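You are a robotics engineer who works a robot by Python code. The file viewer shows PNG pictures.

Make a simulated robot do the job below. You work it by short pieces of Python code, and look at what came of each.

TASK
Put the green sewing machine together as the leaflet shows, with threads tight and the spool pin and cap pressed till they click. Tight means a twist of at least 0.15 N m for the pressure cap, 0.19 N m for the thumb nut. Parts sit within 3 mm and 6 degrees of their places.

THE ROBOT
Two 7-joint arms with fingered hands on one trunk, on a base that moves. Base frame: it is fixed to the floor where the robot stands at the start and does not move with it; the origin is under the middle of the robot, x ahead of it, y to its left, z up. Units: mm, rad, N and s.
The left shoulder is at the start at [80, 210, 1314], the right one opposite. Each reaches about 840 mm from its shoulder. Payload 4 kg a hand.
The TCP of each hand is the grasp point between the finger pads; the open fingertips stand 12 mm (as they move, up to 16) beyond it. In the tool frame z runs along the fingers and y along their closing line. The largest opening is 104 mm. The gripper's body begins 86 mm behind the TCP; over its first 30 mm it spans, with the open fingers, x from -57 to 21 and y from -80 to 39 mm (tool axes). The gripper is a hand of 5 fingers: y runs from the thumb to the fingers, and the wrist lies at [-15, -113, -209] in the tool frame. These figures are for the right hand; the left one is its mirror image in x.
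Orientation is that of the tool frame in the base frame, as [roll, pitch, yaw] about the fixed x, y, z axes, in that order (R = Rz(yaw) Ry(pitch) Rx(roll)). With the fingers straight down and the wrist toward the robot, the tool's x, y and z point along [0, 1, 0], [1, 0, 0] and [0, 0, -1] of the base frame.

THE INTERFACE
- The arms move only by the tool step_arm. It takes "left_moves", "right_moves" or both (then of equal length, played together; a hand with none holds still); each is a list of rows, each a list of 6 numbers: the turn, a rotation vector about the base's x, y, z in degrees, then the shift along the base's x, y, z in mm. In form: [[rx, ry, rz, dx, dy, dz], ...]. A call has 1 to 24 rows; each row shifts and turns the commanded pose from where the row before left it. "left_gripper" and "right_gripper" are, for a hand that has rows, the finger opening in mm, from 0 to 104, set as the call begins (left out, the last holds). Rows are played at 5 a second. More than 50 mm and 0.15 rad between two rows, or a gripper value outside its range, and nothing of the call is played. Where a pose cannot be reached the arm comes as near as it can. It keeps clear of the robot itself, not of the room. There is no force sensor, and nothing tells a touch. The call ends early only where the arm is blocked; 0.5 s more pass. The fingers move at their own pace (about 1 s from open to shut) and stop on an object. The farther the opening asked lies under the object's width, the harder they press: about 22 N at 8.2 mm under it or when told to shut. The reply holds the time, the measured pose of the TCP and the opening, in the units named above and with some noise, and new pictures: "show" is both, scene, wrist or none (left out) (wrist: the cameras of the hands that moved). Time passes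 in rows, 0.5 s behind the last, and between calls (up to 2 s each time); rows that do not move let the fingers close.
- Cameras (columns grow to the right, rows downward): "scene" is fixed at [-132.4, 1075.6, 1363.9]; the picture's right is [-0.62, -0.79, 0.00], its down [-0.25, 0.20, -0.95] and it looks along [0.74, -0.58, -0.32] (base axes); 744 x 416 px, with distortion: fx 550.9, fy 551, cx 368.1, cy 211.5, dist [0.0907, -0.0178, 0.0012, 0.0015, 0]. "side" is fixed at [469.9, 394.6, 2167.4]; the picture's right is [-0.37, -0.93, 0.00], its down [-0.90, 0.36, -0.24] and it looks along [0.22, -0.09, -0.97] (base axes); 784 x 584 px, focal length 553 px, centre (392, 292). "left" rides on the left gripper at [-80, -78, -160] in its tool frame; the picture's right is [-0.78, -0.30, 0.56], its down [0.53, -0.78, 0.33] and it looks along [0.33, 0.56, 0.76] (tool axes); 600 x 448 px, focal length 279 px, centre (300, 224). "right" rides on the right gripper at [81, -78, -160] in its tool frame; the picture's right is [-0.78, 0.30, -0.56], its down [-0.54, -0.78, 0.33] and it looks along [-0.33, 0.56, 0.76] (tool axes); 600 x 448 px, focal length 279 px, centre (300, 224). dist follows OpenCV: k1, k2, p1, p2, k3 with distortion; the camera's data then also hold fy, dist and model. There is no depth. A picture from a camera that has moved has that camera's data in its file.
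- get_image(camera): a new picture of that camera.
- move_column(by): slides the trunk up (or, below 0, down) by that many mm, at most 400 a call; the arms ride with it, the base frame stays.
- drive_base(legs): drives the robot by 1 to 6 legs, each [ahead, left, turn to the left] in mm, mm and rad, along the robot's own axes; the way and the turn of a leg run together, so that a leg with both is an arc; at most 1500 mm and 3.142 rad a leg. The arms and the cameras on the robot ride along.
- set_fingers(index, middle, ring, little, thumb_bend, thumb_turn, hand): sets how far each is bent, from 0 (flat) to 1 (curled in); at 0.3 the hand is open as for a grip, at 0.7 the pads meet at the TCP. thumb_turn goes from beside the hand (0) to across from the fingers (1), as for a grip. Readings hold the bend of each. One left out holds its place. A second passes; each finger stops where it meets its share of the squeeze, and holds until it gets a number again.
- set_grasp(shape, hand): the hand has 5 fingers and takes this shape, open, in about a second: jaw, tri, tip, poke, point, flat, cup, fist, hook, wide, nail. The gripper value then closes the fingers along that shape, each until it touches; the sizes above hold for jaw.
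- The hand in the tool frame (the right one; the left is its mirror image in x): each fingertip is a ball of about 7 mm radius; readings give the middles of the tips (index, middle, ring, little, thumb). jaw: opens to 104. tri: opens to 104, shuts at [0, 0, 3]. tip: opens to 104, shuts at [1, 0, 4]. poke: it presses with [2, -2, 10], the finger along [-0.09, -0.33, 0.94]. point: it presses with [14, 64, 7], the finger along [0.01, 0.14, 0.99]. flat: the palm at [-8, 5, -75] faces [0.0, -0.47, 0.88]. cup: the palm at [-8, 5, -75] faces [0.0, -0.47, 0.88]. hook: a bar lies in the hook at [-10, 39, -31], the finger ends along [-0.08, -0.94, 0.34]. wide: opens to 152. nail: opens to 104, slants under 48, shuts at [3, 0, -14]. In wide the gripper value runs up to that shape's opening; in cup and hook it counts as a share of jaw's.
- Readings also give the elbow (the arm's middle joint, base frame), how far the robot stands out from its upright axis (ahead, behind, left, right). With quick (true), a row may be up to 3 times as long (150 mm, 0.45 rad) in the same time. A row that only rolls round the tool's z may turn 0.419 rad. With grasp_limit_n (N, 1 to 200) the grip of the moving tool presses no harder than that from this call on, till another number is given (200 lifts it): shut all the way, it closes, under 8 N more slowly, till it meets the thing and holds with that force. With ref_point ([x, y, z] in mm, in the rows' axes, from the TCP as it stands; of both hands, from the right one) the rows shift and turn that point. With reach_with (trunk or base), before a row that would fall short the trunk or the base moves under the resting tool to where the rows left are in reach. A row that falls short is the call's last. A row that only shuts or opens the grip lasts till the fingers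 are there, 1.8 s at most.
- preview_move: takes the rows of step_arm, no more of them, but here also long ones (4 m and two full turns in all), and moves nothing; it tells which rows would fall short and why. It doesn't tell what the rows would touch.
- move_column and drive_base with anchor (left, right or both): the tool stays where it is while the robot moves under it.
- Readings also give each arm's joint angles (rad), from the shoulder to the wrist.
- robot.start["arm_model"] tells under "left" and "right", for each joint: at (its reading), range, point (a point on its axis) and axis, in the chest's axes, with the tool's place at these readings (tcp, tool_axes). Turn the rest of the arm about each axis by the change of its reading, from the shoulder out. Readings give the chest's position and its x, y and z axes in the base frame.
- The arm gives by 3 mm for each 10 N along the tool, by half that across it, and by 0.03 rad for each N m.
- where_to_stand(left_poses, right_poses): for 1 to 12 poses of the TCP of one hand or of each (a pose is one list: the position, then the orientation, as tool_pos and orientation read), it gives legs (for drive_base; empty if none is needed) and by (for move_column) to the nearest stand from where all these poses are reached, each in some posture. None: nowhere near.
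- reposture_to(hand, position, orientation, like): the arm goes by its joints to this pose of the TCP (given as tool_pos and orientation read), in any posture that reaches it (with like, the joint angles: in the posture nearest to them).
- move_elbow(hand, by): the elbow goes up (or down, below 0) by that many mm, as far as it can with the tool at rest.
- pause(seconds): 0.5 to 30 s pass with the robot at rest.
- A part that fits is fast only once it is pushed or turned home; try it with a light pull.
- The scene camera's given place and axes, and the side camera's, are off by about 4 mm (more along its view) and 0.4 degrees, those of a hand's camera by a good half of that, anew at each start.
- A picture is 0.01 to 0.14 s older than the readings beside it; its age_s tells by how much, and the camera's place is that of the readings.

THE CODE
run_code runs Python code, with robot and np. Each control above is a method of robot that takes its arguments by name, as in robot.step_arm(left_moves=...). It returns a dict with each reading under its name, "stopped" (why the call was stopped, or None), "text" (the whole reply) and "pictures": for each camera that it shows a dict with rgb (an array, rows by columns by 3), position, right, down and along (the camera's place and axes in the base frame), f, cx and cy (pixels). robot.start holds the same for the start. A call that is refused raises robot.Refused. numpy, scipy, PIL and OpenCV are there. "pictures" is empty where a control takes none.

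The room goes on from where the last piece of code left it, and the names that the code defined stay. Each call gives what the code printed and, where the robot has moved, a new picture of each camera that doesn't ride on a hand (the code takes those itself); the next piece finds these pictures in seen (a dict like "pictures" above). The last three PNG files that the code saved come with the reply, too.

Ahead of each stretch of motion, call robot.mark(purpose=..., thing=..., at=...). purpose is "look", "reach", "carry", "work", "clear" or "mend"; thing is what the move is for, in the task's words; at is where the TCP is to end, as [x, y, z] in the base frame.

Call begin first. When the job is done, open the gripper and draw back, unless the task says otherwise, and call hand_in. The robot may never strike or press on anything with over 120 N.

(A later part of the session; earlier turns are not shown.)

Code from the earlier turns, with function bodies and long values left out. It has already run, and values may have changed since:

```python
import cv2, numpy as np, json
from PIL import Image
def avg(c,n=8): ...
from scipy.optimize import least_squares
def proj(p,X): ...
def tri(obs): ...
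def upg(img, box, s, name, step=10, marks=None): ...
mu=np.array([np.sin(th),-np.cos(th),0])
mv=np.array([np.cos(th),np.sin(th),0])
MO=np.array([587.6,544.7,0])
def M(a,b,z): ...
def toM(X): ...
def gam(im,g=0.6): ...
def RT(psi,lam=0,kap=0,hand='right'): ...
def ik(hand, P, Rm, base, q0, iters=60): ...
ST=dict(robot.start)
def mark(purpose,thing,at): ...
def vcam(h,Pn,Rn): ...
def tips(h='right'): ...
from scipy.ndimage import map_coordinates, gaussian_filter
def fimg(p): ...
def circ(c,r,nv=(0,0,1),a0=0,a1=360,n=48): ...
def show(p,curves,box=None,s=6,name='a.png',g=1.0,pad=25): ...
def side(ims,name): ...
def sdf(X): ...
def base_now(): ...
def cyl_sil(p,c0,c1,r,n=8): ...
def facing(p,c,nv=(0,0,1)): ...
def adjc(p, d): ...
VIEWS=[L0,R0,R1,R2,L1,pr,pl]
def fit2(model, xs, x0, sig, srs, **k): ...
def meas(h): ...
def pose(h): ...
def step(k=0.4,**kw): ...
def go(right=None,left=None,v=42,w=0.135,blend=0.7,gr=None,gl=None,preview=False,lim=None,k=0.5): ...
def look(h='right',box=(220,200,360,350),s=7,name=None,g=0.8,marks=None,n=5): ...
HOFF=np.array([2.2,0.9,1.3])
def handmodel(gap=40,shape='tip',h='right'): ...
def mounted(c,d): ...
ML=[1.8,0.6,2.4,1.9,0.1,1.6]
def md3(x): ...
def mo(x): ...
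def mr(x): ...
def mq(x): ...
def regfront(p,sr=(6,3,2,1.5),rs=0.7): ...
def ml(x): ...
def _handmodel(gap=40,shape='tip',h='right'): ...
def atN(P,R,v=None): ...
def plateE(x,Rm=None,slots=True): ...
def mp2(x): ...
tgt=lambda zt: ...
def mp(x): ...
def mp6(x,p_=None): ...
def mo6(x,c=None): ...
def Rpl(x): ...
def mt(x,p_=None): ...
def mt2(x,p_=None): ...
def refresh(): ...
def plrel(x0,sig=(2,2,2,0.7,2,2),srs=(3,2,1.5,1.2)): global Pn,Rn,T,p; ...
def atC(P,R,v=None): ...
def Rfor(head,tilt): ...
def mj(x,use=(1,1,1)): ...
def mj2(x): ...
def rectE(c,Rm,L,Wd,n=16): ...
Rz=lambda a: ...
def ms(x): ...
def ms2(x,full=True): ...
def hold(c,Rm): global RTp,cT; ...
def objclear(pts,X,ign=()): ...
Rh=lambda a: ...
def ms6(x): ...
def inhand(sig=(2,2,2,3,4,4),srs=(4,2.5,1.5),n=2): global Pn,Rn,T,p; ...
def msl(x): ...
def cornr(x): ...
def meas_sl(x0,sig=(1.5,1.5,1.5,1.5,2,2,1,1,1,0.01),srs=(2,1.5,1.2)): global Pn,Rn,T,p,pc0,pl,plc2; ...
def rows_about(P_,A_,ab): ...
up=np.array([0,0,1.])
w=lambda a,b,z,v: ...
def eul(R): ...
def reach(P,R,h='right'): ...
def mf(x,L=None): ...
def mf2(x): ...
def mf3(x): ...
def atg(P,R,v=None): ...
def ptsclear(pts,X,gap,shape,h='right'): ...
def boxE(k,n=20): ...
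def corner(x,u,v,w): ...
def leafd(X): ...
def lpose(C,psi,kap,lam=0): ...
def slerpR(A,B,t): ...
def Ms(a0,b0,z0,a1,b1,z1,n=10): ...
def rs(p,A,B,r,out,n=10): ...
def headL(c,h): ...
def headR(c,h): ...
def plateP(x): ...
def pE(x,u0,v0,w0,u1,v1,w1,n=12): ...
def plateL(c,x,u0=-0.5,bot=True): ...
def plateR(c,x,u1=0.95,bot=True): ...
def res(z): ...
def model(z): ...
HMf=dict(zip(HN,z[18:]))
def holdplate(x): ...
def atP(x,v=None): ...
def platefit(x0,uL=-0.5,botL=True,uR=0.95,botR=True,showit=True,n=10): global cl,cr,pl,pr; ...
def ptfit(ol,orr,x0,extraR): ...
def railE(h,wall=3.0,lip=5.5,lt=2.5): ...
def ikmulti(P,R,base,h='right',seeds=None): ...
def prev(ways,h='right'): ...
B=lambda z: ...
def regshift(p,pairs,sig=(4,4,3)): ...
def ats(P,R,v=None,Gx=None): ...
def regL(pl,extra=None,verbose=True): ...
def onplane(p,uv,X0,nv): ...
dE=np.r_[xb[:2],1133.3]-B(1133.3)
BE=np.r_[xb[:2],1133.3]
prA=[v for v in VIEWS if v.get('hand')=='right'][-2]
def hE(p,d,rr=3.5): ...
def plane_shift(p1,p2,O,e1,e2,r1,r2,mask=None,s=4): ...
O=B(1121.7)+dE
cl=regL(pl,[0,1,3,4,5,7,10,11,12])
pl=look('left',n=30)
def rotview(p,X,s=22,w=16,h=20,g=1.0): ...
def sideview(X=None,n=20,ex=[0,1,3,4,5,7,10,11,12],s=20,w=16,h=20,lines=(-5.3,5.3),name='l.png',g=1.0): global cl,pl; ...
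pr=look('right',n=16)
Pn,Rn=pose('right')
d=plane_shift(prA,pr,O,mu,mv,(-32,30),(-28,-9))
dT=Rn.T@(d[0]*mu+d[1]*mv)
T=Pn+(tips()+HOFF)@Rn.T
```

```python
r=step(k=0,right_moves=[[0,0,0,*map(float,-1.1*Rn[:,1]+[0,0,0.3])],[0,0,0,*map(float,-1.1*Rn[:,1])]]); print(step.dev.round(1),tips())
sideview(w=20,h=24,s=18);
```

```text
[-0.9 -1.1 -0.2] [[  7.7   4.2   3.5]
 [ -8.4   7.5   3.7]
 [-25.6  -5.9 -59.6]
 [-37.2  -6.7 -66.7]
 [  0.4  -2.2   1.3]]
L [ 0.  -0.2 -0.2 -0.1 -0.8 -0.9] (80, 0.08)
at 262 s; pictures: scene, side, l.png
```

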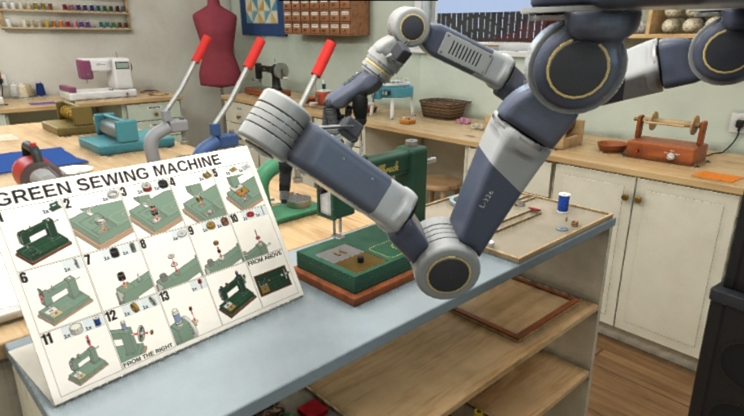

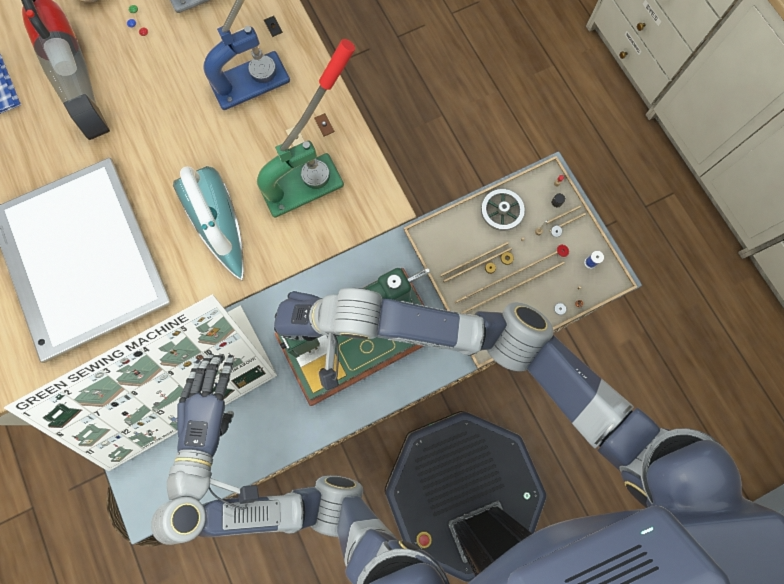

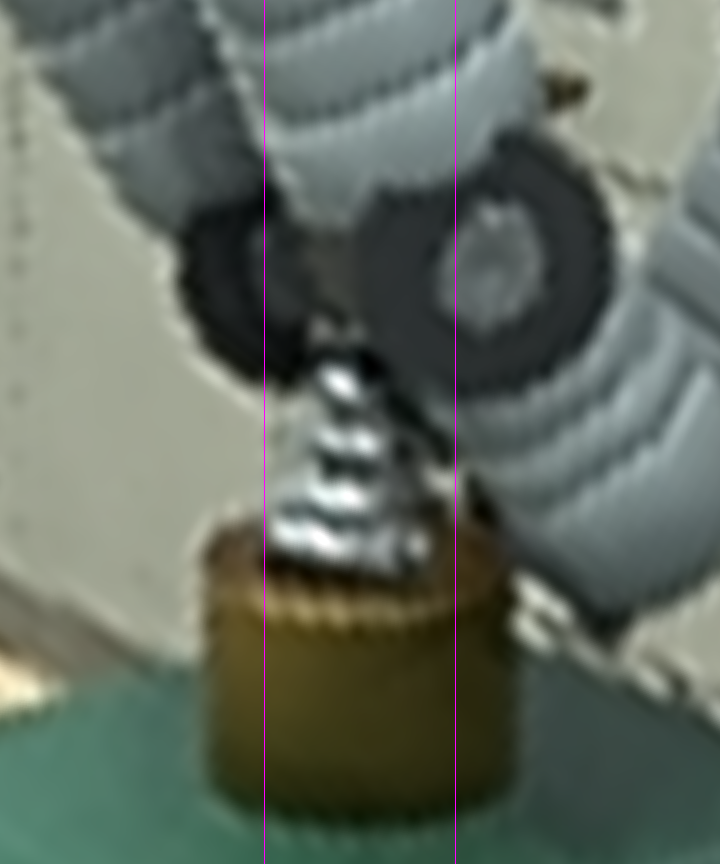

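```python
r=step(k=0,right_moves=[[0,0,0,*map(float,0.7*Rn[:,0])],[0,0,0,*map(float,0.6*Rn[:,0]+[0,0,-0.8])]]); print(step.dev.round(1),tips())
sideview(w=20,h=24,s=18);
pr=look('right',n=12); Pn,Rn=pose('right')
d=plane_shift(prA,pr,O,mu,mv,(-32,30),(-28,-9)); print('bushing in tool',(Rn.T@(BE+d[0]*mu+d[1]*mv-Pn)).round(2))
```

```text
[-0.2 -0.6  0.8] [[  7.7   4.2   3.5]
 [ -9.2   7.    2.5]
 [-25.6  -5.9 -59.6]
 [-37.2  -6.7 -66.7]
 [  0.4  -2.2   1.3]]
L [ 0.1 -0.2 -0.2 -0.2 -0.5 -0.6] (84, 0.07)
bushing in tool [ 0.71 17.32 12.49]
at 262 s; pictures: scene, side, l.png
```

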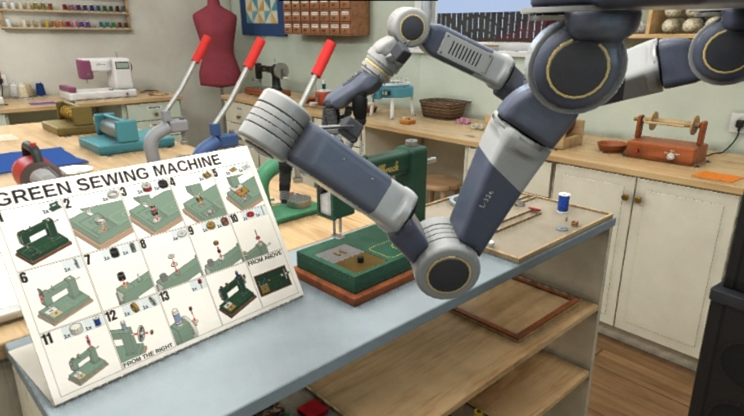

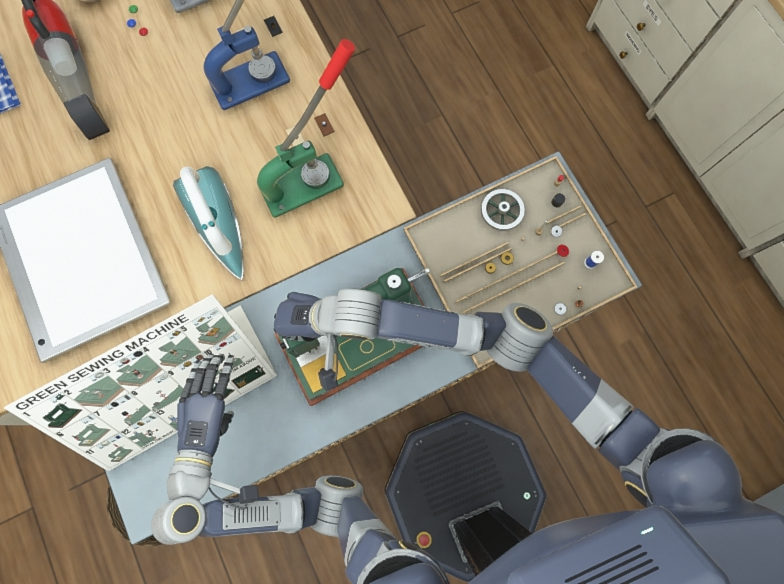

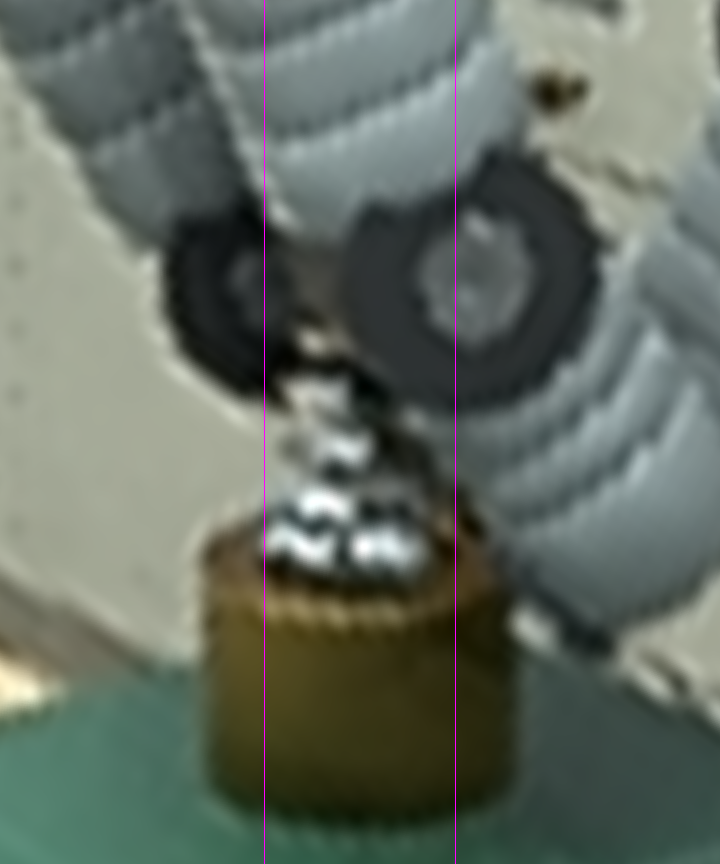

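```python
r=step(k=0,right_moves=[[0,0,0,0,0,2.2]]); print(step.dev.round(1),tips())
a=sideview(w=12,h=14,s=30,n=30,name=None,lines=(-5.3,0,5.3)); Image.fromarray(a).save('l.png')
pr=look('right',n=12); Pn,Rn=pose('right')
d=plane_shift(prA,pr,O,mu,mv,(-32,30),(-28,-9)); print('bushing in tool',(Rn.T@(BE+d[0]*mu+d[1]*mv-Pn)).round(2))
```

```text
[-1.5 -0.2 -0.4] [[  7.7   4.2   3.5]
 [ -9.3   7.2   4.4]
 [-25.6  -5.9 -59.6]
 [-37.2  -6.7 -66.7]
 [  0.4  -2.2   1.3]]
L [-0.1 -0.3 -0.2 -0.5 -0.2  0.5] (84, 0.1)
bushing in tool [-0.74 18.34 14.69]
at 263 s; pictures: scene, side, l.png
```

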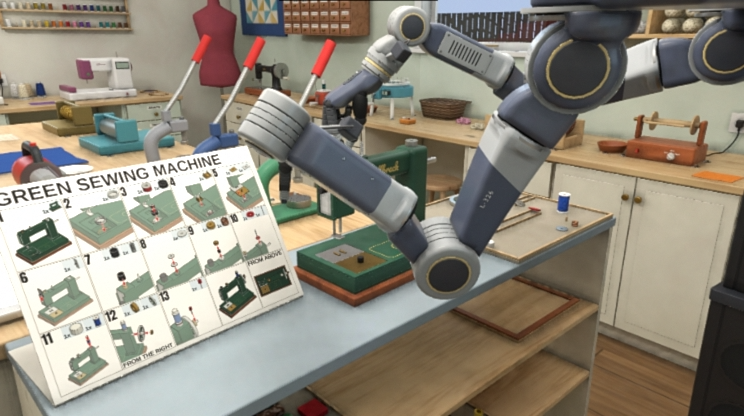

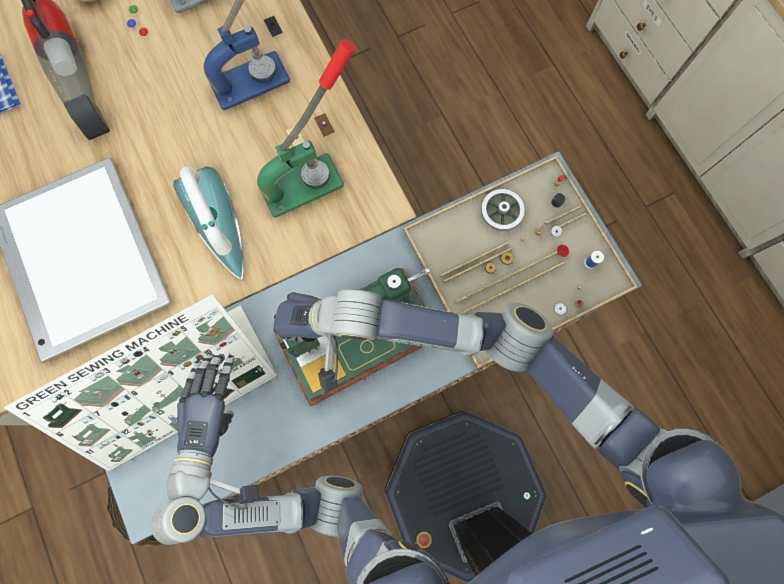

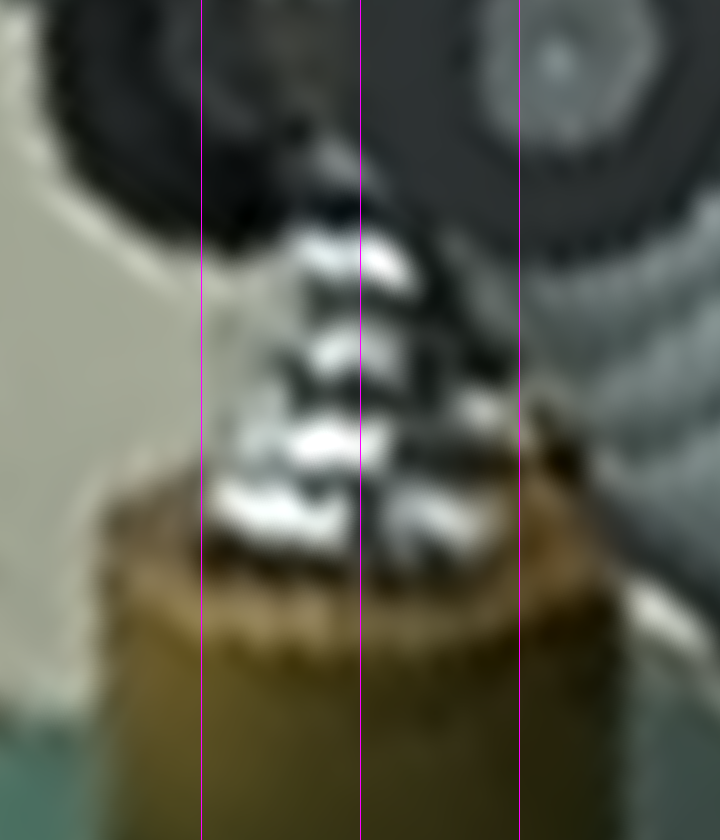

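```python
Ls=[v for v in VIEWS if v.get('hand')=='left'][-10:]; Rs_=[v for v in VIEWS if v.get('hand')=='right'][-9:]
print(len(Ls),[toM(v['tool'][0]).round(1).tolist() for v in Rs_])
def capfit(p,uv,r=3.2):
    # centre of the index finger's joint cap in the picture
    g=fimg(p).mean(2); th=np.linspace(0,2*np.pi,32,endpoint=False); best=None
    def sc(c):
        f=lambda rr:map_coordinates(g,[c[1]+rr*np.sin(th)-0.5,c[0]+rr*np.cos(th)-0.5],order=1).mean()
        return -(np.mean([f(x) for x in(2.0,2.5,3.0)])-np.mean([f(x) for x in(4.2,4.7,5.2)]))
    from scipy.optimize import minimize
    c=min(([uv[0]+i,uv[1]+j] for i in np.arange(-3,3.1,0.5) for j in np.arange(-3,3.1,0.5)),key=sc)
    return minimize(sc,c,method='Nelder-Mead').x
def handshift(plv,prv,capT):
    c=regL(plv,[0,1,3,4,5,7,10,11,12],False); P_,R_=prv['tool']
    uv=capfit(plv,proj(c,P_+R_@capT-dE)[0])
    d=plane_shift(prA,prv,O,mu,mv,(-32,30),(-28,-9)); Xs=O+d[0]*mu+d[1]*mv; uvr=proj(prv,Xs)[0]
    # unknown: machine offset e in the EST frame
    f=lambda e:np.r_[proj(c,P_+R_@capT-dE-e)[0]-uv,proj(prv,O+e)[0]-uvr]
    o=least_squares(f,np.zeros(3)); return R_.T@(BE+o.x-P_),o.fun
cA=regL(Ls[0],None,False); PA,RA=prA['tool']; uvA=capfit(Ls[0],(363.5,108)); print(uvA)
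capT=RA.T@(onplane(cA,uvA,PA-dE+18*RA[:,0],RA[:,0])+dE-PA); print(capT)
for i,v in enumerate(Ls): print(i,end=' ')
pairs=[(Ls[1],Rs_[[i for i,v in enumerate(Rs_) if v is prA][0]+1]),(Ls[-1],Rs_[-1]),(Ls[-2],Rs_[-2]),(Ls[-5],Rs_[-3])]
for a_,b_ in pairs: print([np.round(x,2) for x in handshift(a_,b_,capT)])
```

```text
10 [[674.3, -65.2, 905.7], [674.3, -65.2, 905.7], [55.9, 104.6, 1181.5], [64.4, 95.5, 1156.9], [64.0, 94.7, 1146.7], [64.0, 94.7, 1146.7], [65.9, 93.2, 1151.5], [66.4, 91.1, 1145.8], [66.4, 91.1, 1148.0]]
[363.621 107.89 ]
[18.    11.213 -8.976]
0 1 2 3 4 5 6 7 8 9 [array([ 2.92, 12.86, 22.57]), array([-0.05,  0.  ,  0.03, -0.04])]
[array([ 0.  , 17.61, 12.79]), array([-0.31, -0.01,  0.2 , -0.22])]
[array([ 0.94, 17.19, 11.74]), array([-0.32, -0.01,  0.2 , -0.23])]
[array([ 2.03, 16.  , 17.14]), array([ 0.02, -0.  , -0.02,  0.02])]
at 263 s; pictures: none, as the robot has not moved
```

```python
def meas_hole(n=20):
    global pr
    a=sideview(w=12,h=14,s=30,n=n,name='l.png',lines=(-5.3,0,5.3)); pr=look('right',n=12)
    h,res=handshift(pl,pr,capT); print('hole in tool',h.round(2),res.round(2)); return h
r=step(k=0,right_moves=[[0,0,0,*map(float,-0.8*Rn[:,0]-0.8*Rn[:,1]+[0,0,-0.5])]]); print(step.dev.round(1))
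h=meas_hole()
```

```text
[-0.7 -1.3 -0.7]
L [ 0.  -0.1 -0.2 -0.1 -0.8 -0.6] (82, 0.08)
hole in tool [ 1.94 18.18 12.48] [-0.27 -0.01  0.17 -0.19]
at 264 s; pictures: scene, side, l.png
```

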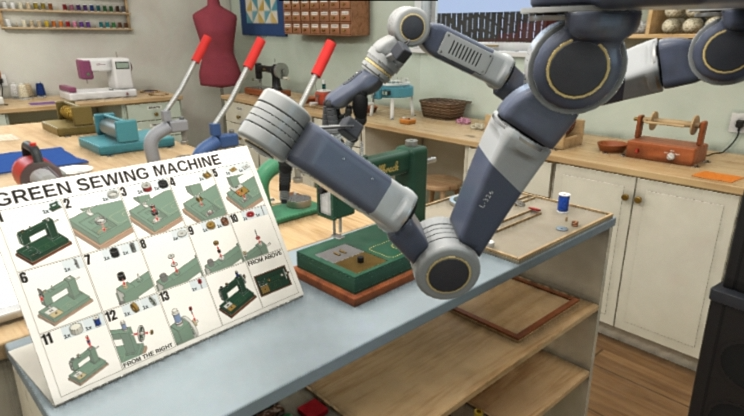

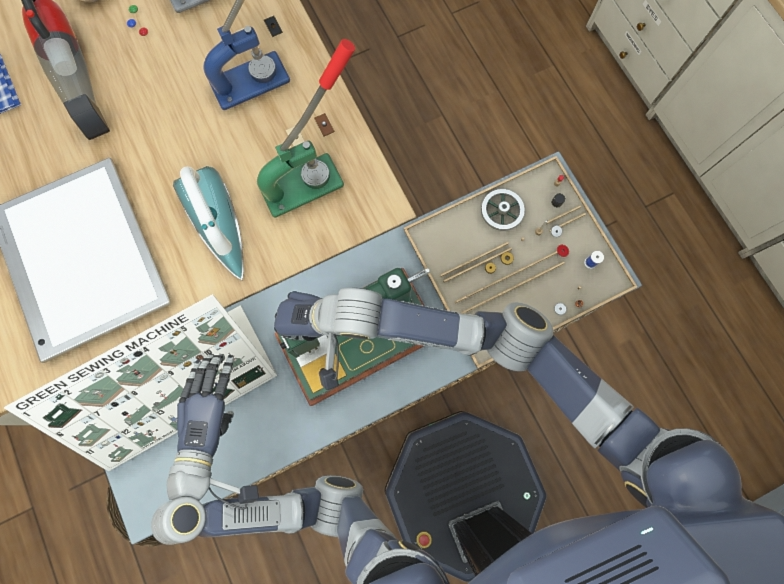

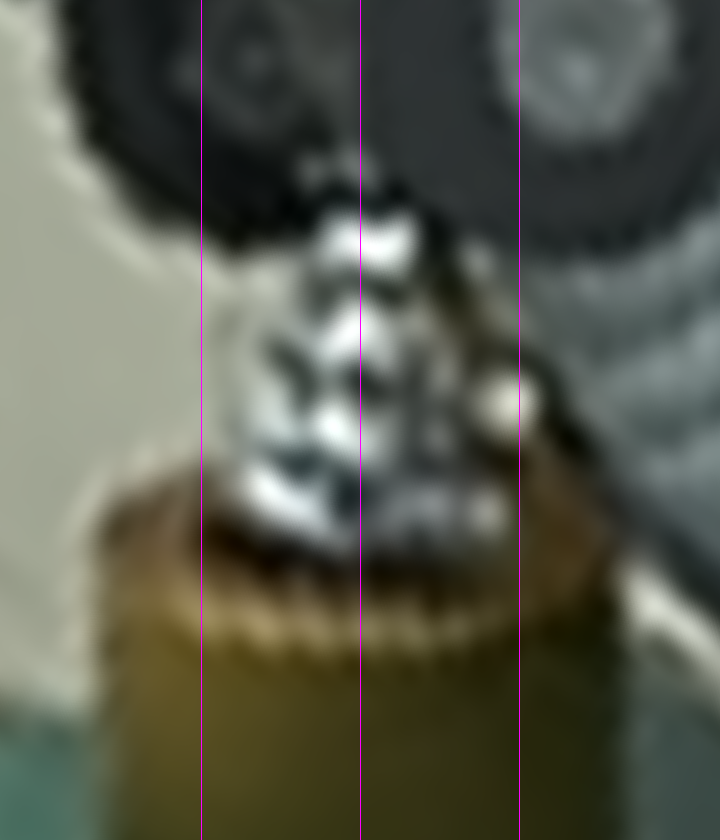

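```python
r=step(k=0,right_moves=[[0,0,0,*map(float,0.4*Rn[:,0]-0.3*Rn[:,1]+[0,0,-0.8])],[0,0,0,0,0,-0.9]]); print(step.dev.round(1))
h=meas_hole()
```

```text
[ 0.1 -0.6 -0.7]
L [ 0.2 -0.2 -0.3  0.1 -0.5 -0.9] (83, 0.08)
hole in tool [ 0.81 17.76 10.8 ] [-0.26 -0.01  0.17 -0.18]
at 265 s; pictures: scene, side, l.png
```

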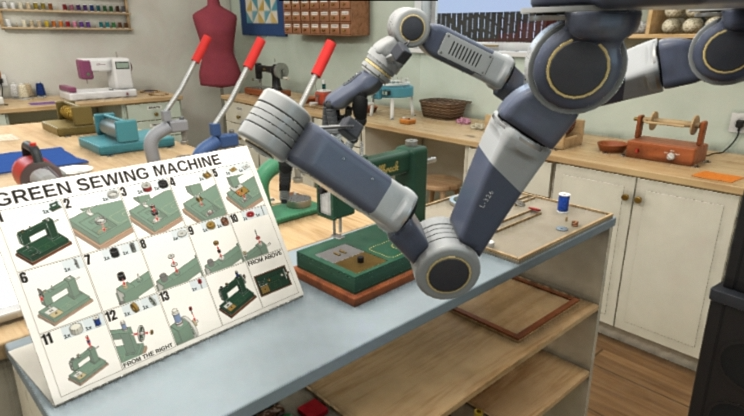

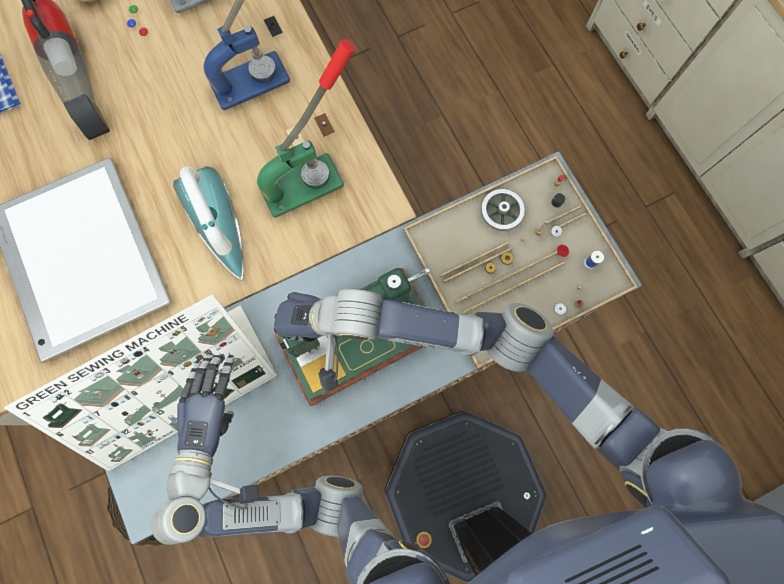

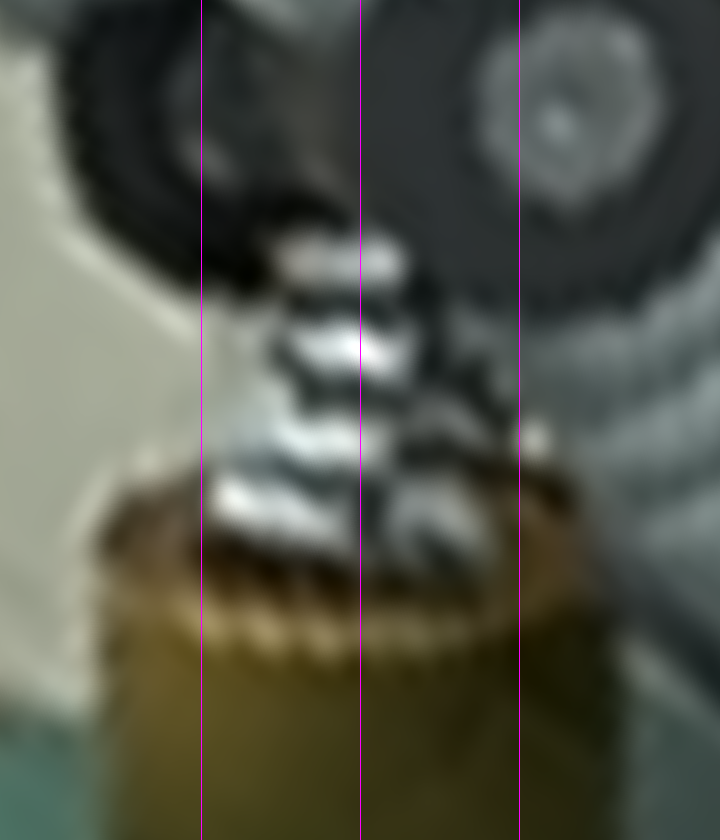

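```python
hmL=np.vstack(list(handmodel(100,'jaw','left').values()))
env=[]
for psi in range(-10,91,20):
    P_,R_=ats(B(1140),RT(psi)); hh=np.vstack(list(handmodel(45,'tri','right').values())); env.append(np.c_[P_+hh[:,:3]@R_.T,hh[:,3]])
env=np.vstack(env)
def leafdist(X):
    m=(X-MO)@np.c_[mu,mv,up]; A=np.array([90,882.]); Bq=np.array([239,1142.]); t=np.clip(((m[:,1:]-A)@(Bq-A))/((Bq-A)@(Bq-A)),0,1)
    return np.hypot(np.linalg.norm(m[:,1:]-A-t[:,None]*(Bq-A),axis=1),np.clip(m[:,0]+51,0,None))
tg2=np.array([B(1125),B(1190),M(118,104.5,1114),M(118,104.5,1170),M(265,104,1126),M(265,104,1200)])
res=[]
for ca,cb,cz in [(-130,0,1215),(-150,10,1225),(-140,30,1225),(-120,-10,1210)]:
  for psi in (-65,-55,-45,-35):
    for kap in (-35,-50,-65):
      for lam in (-15,0,15):
        P_,R_=lpose(M(ca,cb,cz),psi,kap,lam); uv=proj(vcam('left',P_,R_),tg2)
        if not((uv[:,0]>345)&(uv[:,0]<585)&(uv[:,1]>12)&(uv[:,1]<420)).all(): continue
        X=P_+hmL[:,:3]@R_.T; lf=(leafdist(X)-hmL[:,3]).min(); cr_=(np.linalg.norm(X[:,None]-env[None,:,:3],axis=2)-hmL[:,3:4]-env[None,:,3]).min()
        mc=min((v-hmL[:,3]).min() for v in sdf(X).values())
        q,e,el=ik('left',P_,R_,base_now(),ST['left_joint angles'])
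        if e<1e-3: res.append((round(min(lf,cr_,mc)),(ca,cb,cz),psi,kap,lam,round(lf),round(cr_),round(mc),uv[[0,2,4]].round().astype(int).tolist(),q.round(2).tolist()))
for r_ in sorted(res,key=lambda r:-r[0])[:10]: print(r_)
```

```text
(57, (-140, 30, 1225), -55, -65, 0, 64, 57, 62, [[553, 335], [572, 301], [573, 229]], [0.52, 0.94, 0.38, 0.92, 1.52, -1.73, -1.28])
(56, (-150, 10, 1225), -45, -50, 0, 58, 71, 56, [[515, 224], [542, 193], [564, 122]], [0.6, 0.89, 0.33, 1.06, 1.29, -1.71, -1.23])
(55, (-150, 10, 1225), -55, -65, 0, 80, 55, 79, [[519, 332], [543, 302], [553, 234]], [0.54, 0.91, 0.39, 0.99, 1.53, -1.77, -1.24])
(54, (-150, 10, 1225), -45, -50, 15, 56, 72, 54, [[539, 184], [558, 146], [559, 71]], [0.6, 0.91, 0.3, 1.11, 1.31, -1.69, -1.42])
(50, (-150, 10, 1225), -45, -50, -15, 51, 66, 50, [[483, 255], [515, 233], [554, 172]], [0.58, 0.85, 0.36, 1.04, 1.28, -1.72, -1.03])
(48, (-130, 0, 1215), -45, -50, 0, 62, 48, 60, [[483, 231], [516, 199], [544, 126]], [0.56, 0.81, 0.33, 1.16, 1.3, -1.69, -1.21])
(48, (-130, 0, 1215), -45, -50, 15, 60, 48, 58, [[508, 200], [532, 159], [539, 80]], [0.57, 0.83, 0.3, 1.21, 1.32, -1.68, -1.4])
(47, (-140, 30, 1225), -45, -50, -15, 49, 73, 47, [[511, 262], [541, 237], [576, 170]], [0.56, 0.88, 0.35, 0.98, 1.27, -1.67, -1.05])
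(46, (-140, 30, 1225), -55, -65, -15, 68, 46, 66, [[510, 358], [538, 332], [561, 266]], [0.51, 0.89, 0.41, 0.92, 1.48, -1.7, -1.07])
(45, (-150, 10, 1225), -55, -65, -15, 83, 45, 72, [[480, 347], [510, 326], [540, 266]], [0.53, 0.86, 0.42, 0.99, 1.5, -1.74, -1.04])
at 265 s; pictures: none, as the robot has not moved
```

```python
plA=look('left',n=30); clA=regL(plA,[0,1,3,4,5,7,10,11,12])
PL,RL=lpose(M(-140,25,1224),-50,-56,-6); print(toM(PL),proj(vcam('left',PL,RL),tg2).round())
pts=go(left=[(PL,RL)],preview=True)
cle=[]
for P_,R_ in pts['left']:
    X=P_+hmL[:,:3]@R_.T; cle.append((round((leafdist(X)-hmL[:,3]).min()),round((np.linalg.norm(X[:,None]-env[None,:,:3],axis=2)-hmL[:,3:4]-env[None,:,3]).min())))
print(cle)
if min(min(c) for c in cle)>35:
    mark('look','presser spring',PL); go(left=[(PL,RL)],k=0.7)
    pl=look('left',n=30); upg(gam(pl['rgb'],0.8),(400,130,600,400),4,'l.png',marks=proj(pl,tg2))
```

```text
L [ 0.3 -0.3 -0.3 -0.1 -0.3 -0.7] (84, 0.08)
[ -34.942  186.541 1191.163] [[517. 281.]
 [469. 193.]
 [542. 252.]
 [509. 190.]
 [561. 184.]
 [529. 125.]]
6 every row is in reach
left 
[(106, 64), (92, 55), (81, 55), (78, 53), (62, 55), (55, 58)]
left n 6 at [ 769.1  600.6 1190.8] err [ 0.4 -0.8 -0.3] [-0.26 -0.21 -0.08] gap 103.8 q [ 0.54  0.89  0.37  1.    1.38 -1.71 -1.18] elb [ 449.  572. 1111.]
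at 266 s; pictures: scene, side, l.png
```

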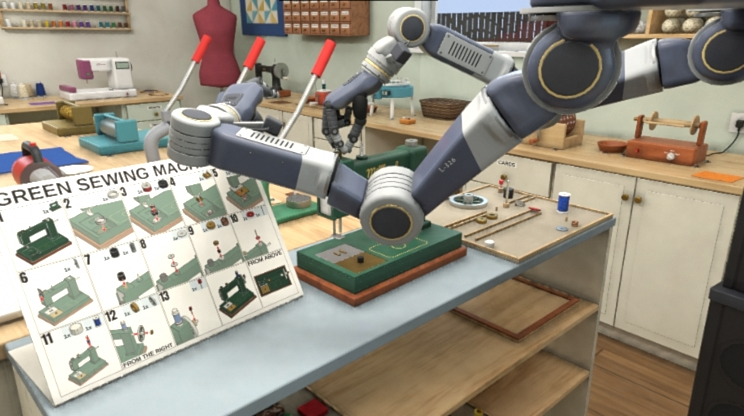

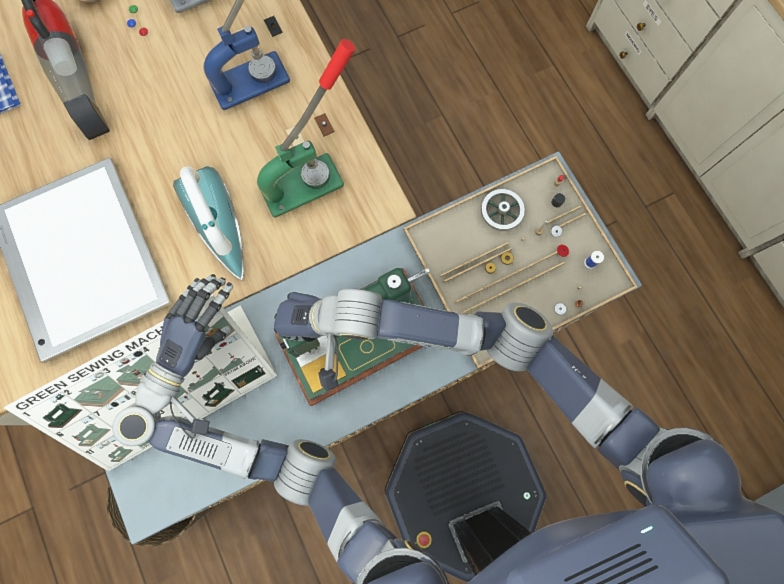

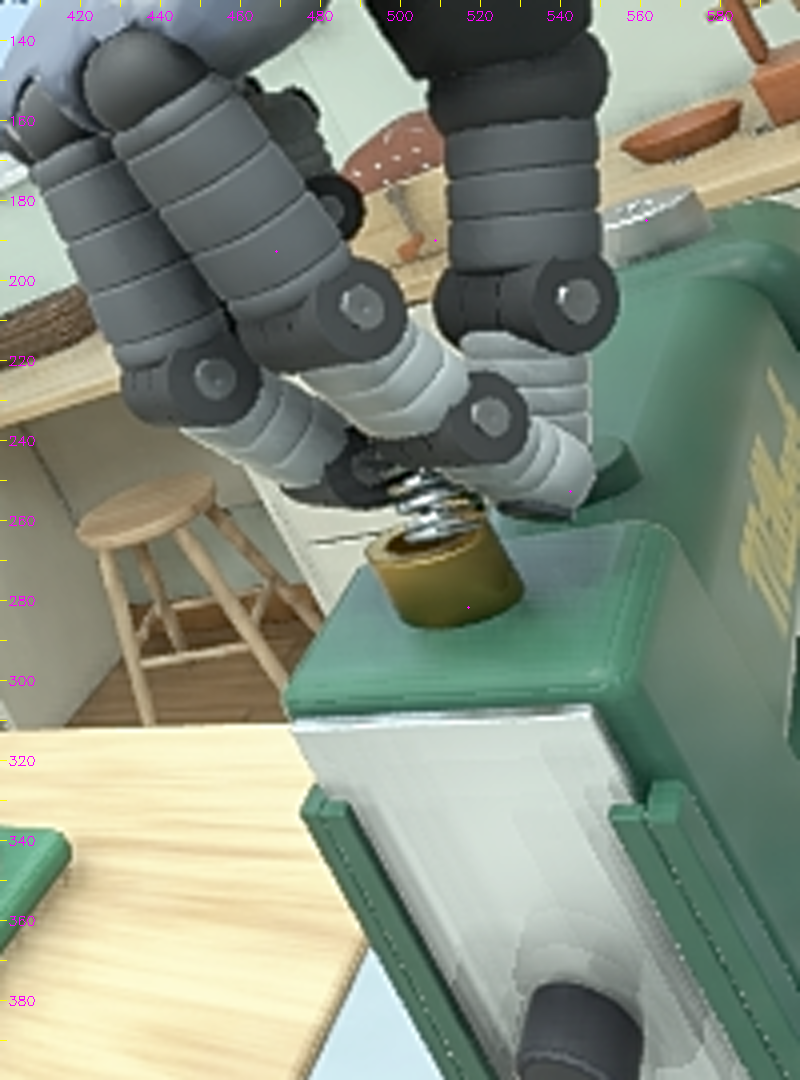

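```python
def headL2(c,parts=None):
    g=type('o',(),HMf); r=g.rr; o={}
    b=M(g.ba,g.bb,g.bz); f=facing(c,b,(0,0,1))
    o['bbase']=circ(M(g.ba,g.bb,g.z1),g.br,(0,0,1),f-70,f+70,12)
    s=cyl_sil(c,M(g.ba,g.bb,g.z1+2),b-2*up,g.br,5); o['bs0'],o['bs1']=s
    o['backtop']=rs(c,M(33,g.b1-r,g.z1-r),M(62,g.b1-r,g.z1-r),r,(0,1,1),8)
    o['rail']=Ms(g.ao,g.rb1,1060,g.ao,g.rb1,1100,10)
    o['ptop']=Ms(28.3,88,1116.2,28.3,121,1116.2,10)
    o['pfront']=Ms(24.8,85.2,1106,24.8,85.2,1114,5)
    o['lip']=Ms(g.ao,86.6,1065,g.ao,86.6,1100,8)
    return o
cl0=adjc(pl,mounted(pl,np.array(ML)))
bu=regshift(cl0,[(B(1133.3),(506.5,264.3)),(M(20.9,127.6,1104.3),(475.3,333))],sig=(3,3,3))
def m(z):
    c=adjc(cl0,z); E=headL2(c); return [(c,E[k]) for k in('bbase','bs0','bs1','backtop','rail')]
z=fit2(m,np.r_[-bu,0,0,0],np.zeros(6),[2.5,2.5,2.5,3,3,3],(2.5,2,1.5,1.2)); print(z.round(1),fit2.info); clG=adjc(cl0,z); cl=clG
show(cl,list(headL2(cl).values())+[circ(B(1133.3),5.3,n=24),circ(B(1133.3),8.9,n=24)],box=(465,230,580,350),s=9,name='l.png',g=0.8)
a=rotview(cl,B(1133.3),s=26,w=12,h=14); b_=rotview(clA,B(1133.3),s=26,w=12,h=14)
for im in(a,b_):
    for x in(-5.3,0,5.3): cv2.line(im,(int((12+x)*26),0),(int((12+x)*26),im.shape[0]),(255,0,255),1)
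side([a,b_],'a.png')
ps=avg('scene',20); upg(ps['rgb'],(320,125,375,175),16,'s.png');
```

```text
shift [ 2.1 -3.   3.1] sd [1.1 1.6 1. ] [ 0.2 -0.2 -0.2  0.3]
[-2.6  3.3 -2.1  2.5  1.7 -0.1] (40, 0.17)
at 266 s; pictures: l.png, a.png, s.png
```

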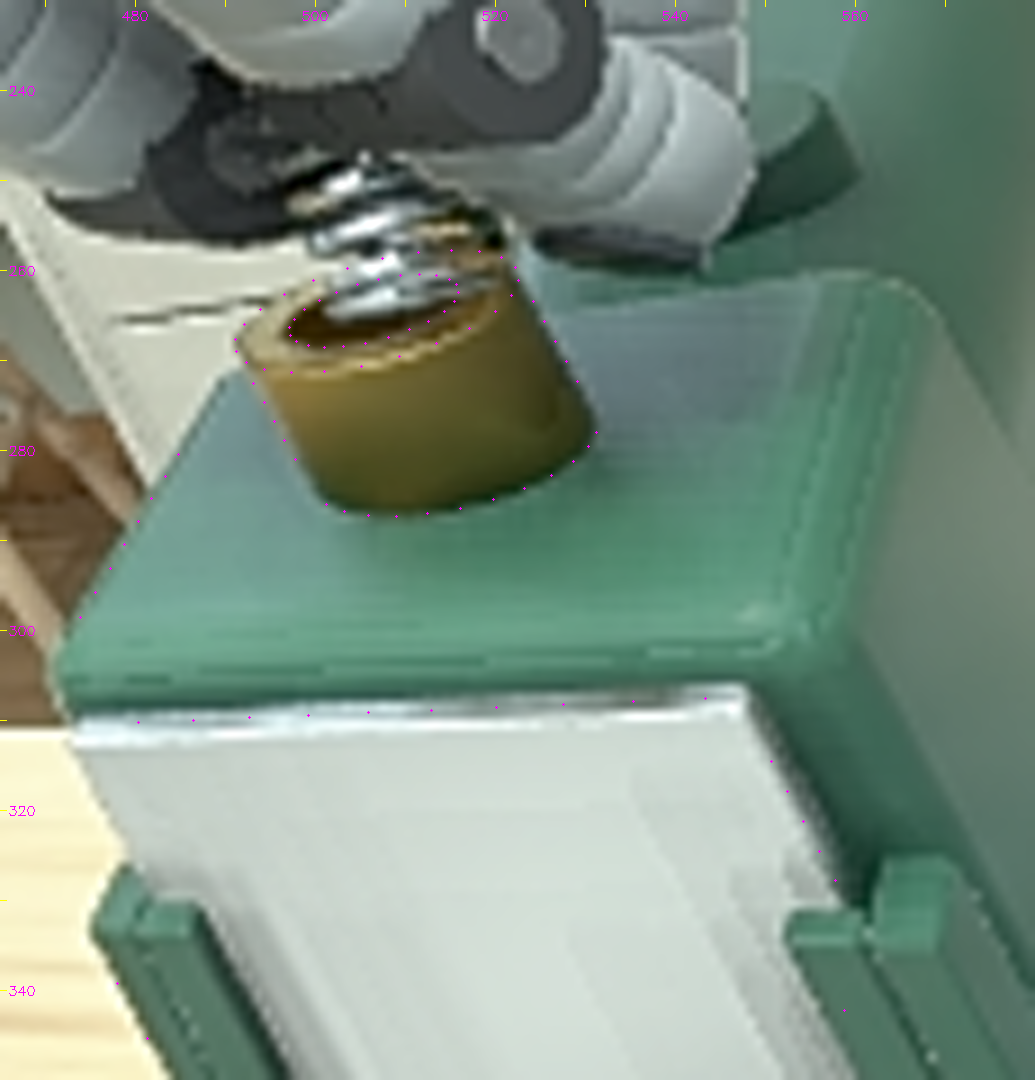

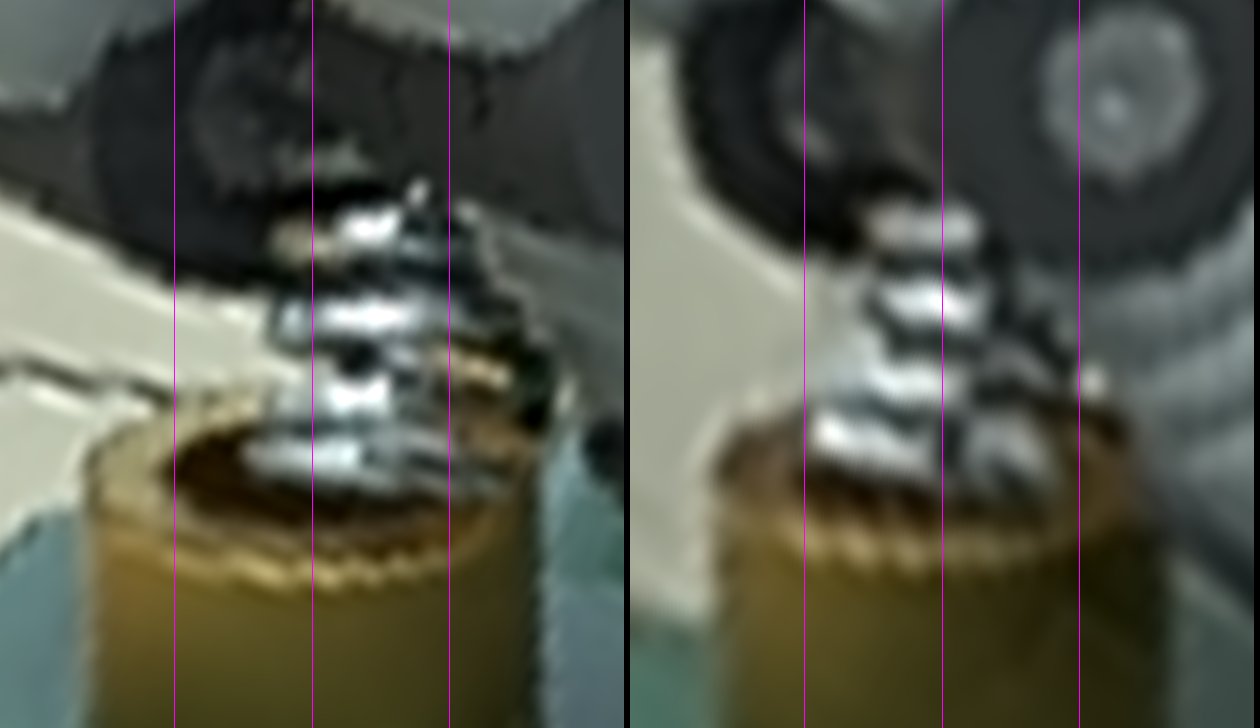

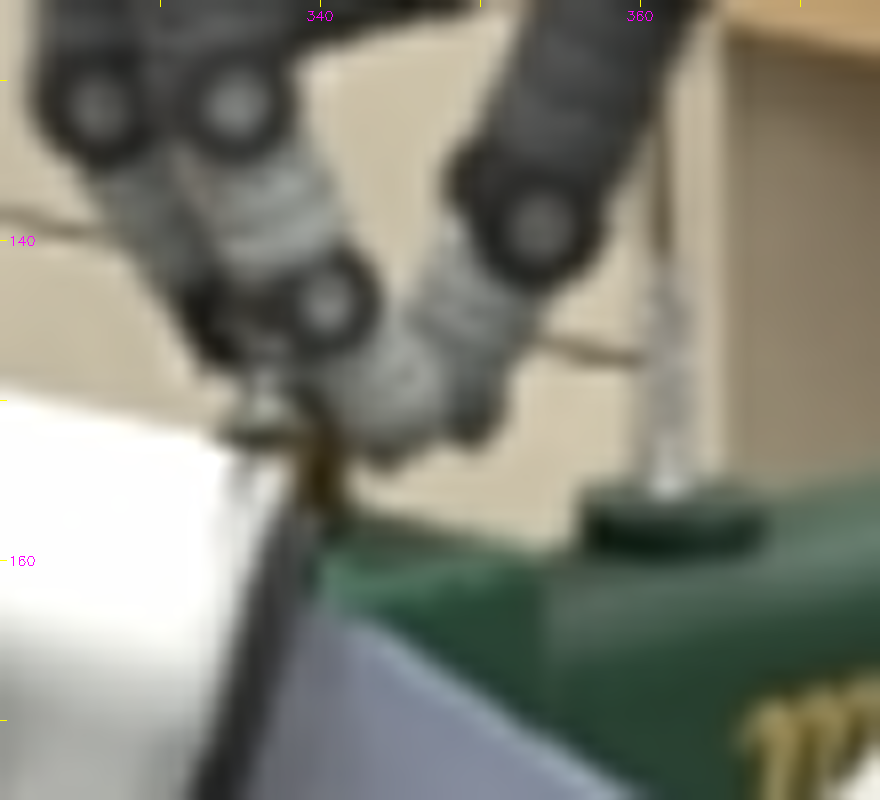

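```python
prB=pr; pr=look('right',n=24); Pn,Rn=pose('right')
for p in(prB,pr):
    d=plane_shift(prA,p,O,mu,mv,(-32,30),(-28,-9)); print((Rn.T@(BE+d[0]*mu+d[1]*mv-Pn)).round(2))
side([upg(gam(p['rgb'],0.55),(262,235,332,295),9,None) for p in(prB,pr)],'r.png')
print(toM(meas('right')[0]),toM(Pn),tips(),ST['chest position'])
hT=np.array([0.81,17.76,10.8]); toW=lambda t:B(1133.3)+Rn@(np.array(t)-hT)
cap=toW(capT); T=[toW(t+HOFF) for t in tips()]
show(cl,[circ(cap,3,nv=Rn[:,0],n=14),circ(T[0],7.3,nv=T[0]-cl['position'],n=24)],box=(470,215,560,290),s=12,name='l.png',g=0.7);
```

```text
[ 0.15 18.44 12.49]
[ 0.47 18.11 12.49]
[  67.209   90.747 1145.35 ] [  67.524   90.727 1145.808] [[  7.7   4.2   3.5]
 [ -9.5   7.2   2.9]
 [-25.6  -5.9 -59.6]
 [-37.2  -6.7 -66.7]
 [  0.4  -2.2   1.3]] [178.9, 255.2, 1314.2]
at 266 s; pictures: r.png, l.png
```

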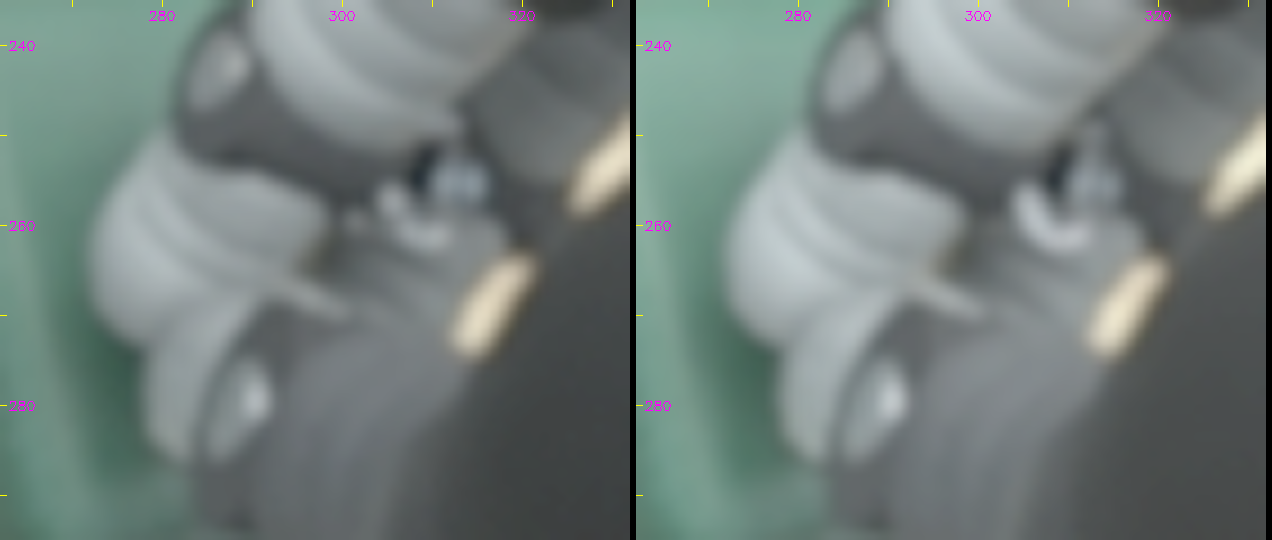

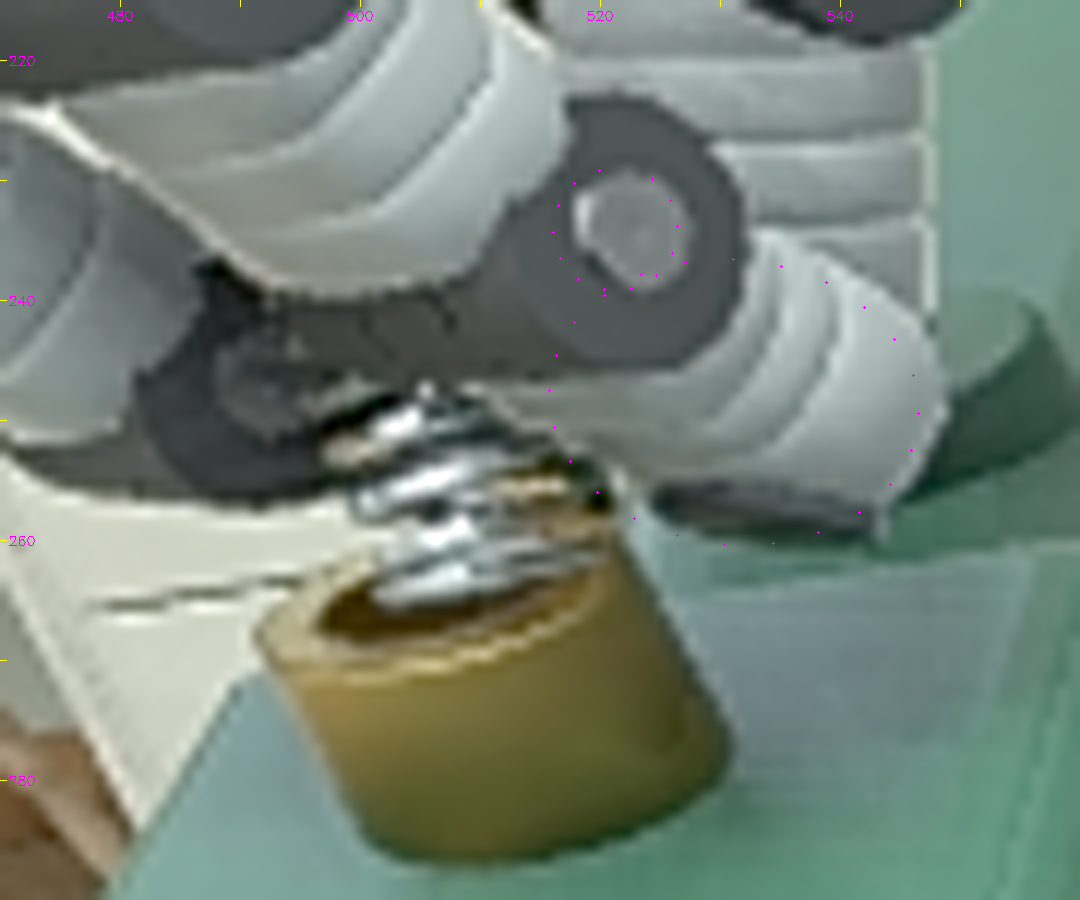

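```python
def orth2X(c,X,u,v):
    d=X-c['position']; d[2]=0; d/=np.linalg.norm(d); return X+u*np.cross(d,up)+v*up
uvA_=proj(clA,orth2X(clA,B(1133.3),-0.3,0.7))[0]
Xb,rr_=tri([(clA,uvA_),(cl,(510.7,263))]); print('bottom rel hole, tool axes',(Rn.T@(Xb-B(1133.3))).round(1),rr_)
camT=dict(pr); 
for zt in(-9,-11.7,-14):
    X=onplane(pr,(310,255.5),Pn+Rn@[0,0,zt],Rn[:,2]); print(zt,(Rn.T@(X-Pn)).round(1),'rel hole',(Rn.T@(X-Pn)-hT).round(1))
show(pr,[circ(onplane(pr,(310,255.5),Pn+Rn@[0,0,-11.7],Rn[:,2]),4.1,n=24)],box=(290,238,330,275),s=22,name='r.png',g=0.55)
upg(gam(pl['rgb'],0.8),(488,240,530,275),26,'l.png');
```

```text
bottom rel hole, tool axes [ 5.7  0.3 -2.4] [[0.1, 0.2], [-0.1, -0.3]]
-9 [-1.1 14.4 -9. ] rel hole [ -1.9  -3.3 -19.8]
-11.7 [  0.4  12.8 -11.7] rel hole [ -0.4  -5.  -22.5]
-14 [  1.6  11.4 -14. ] rel hole [  0.8  -6.4 -24.8]
at 266 s; pictures: r.png, l.png
```

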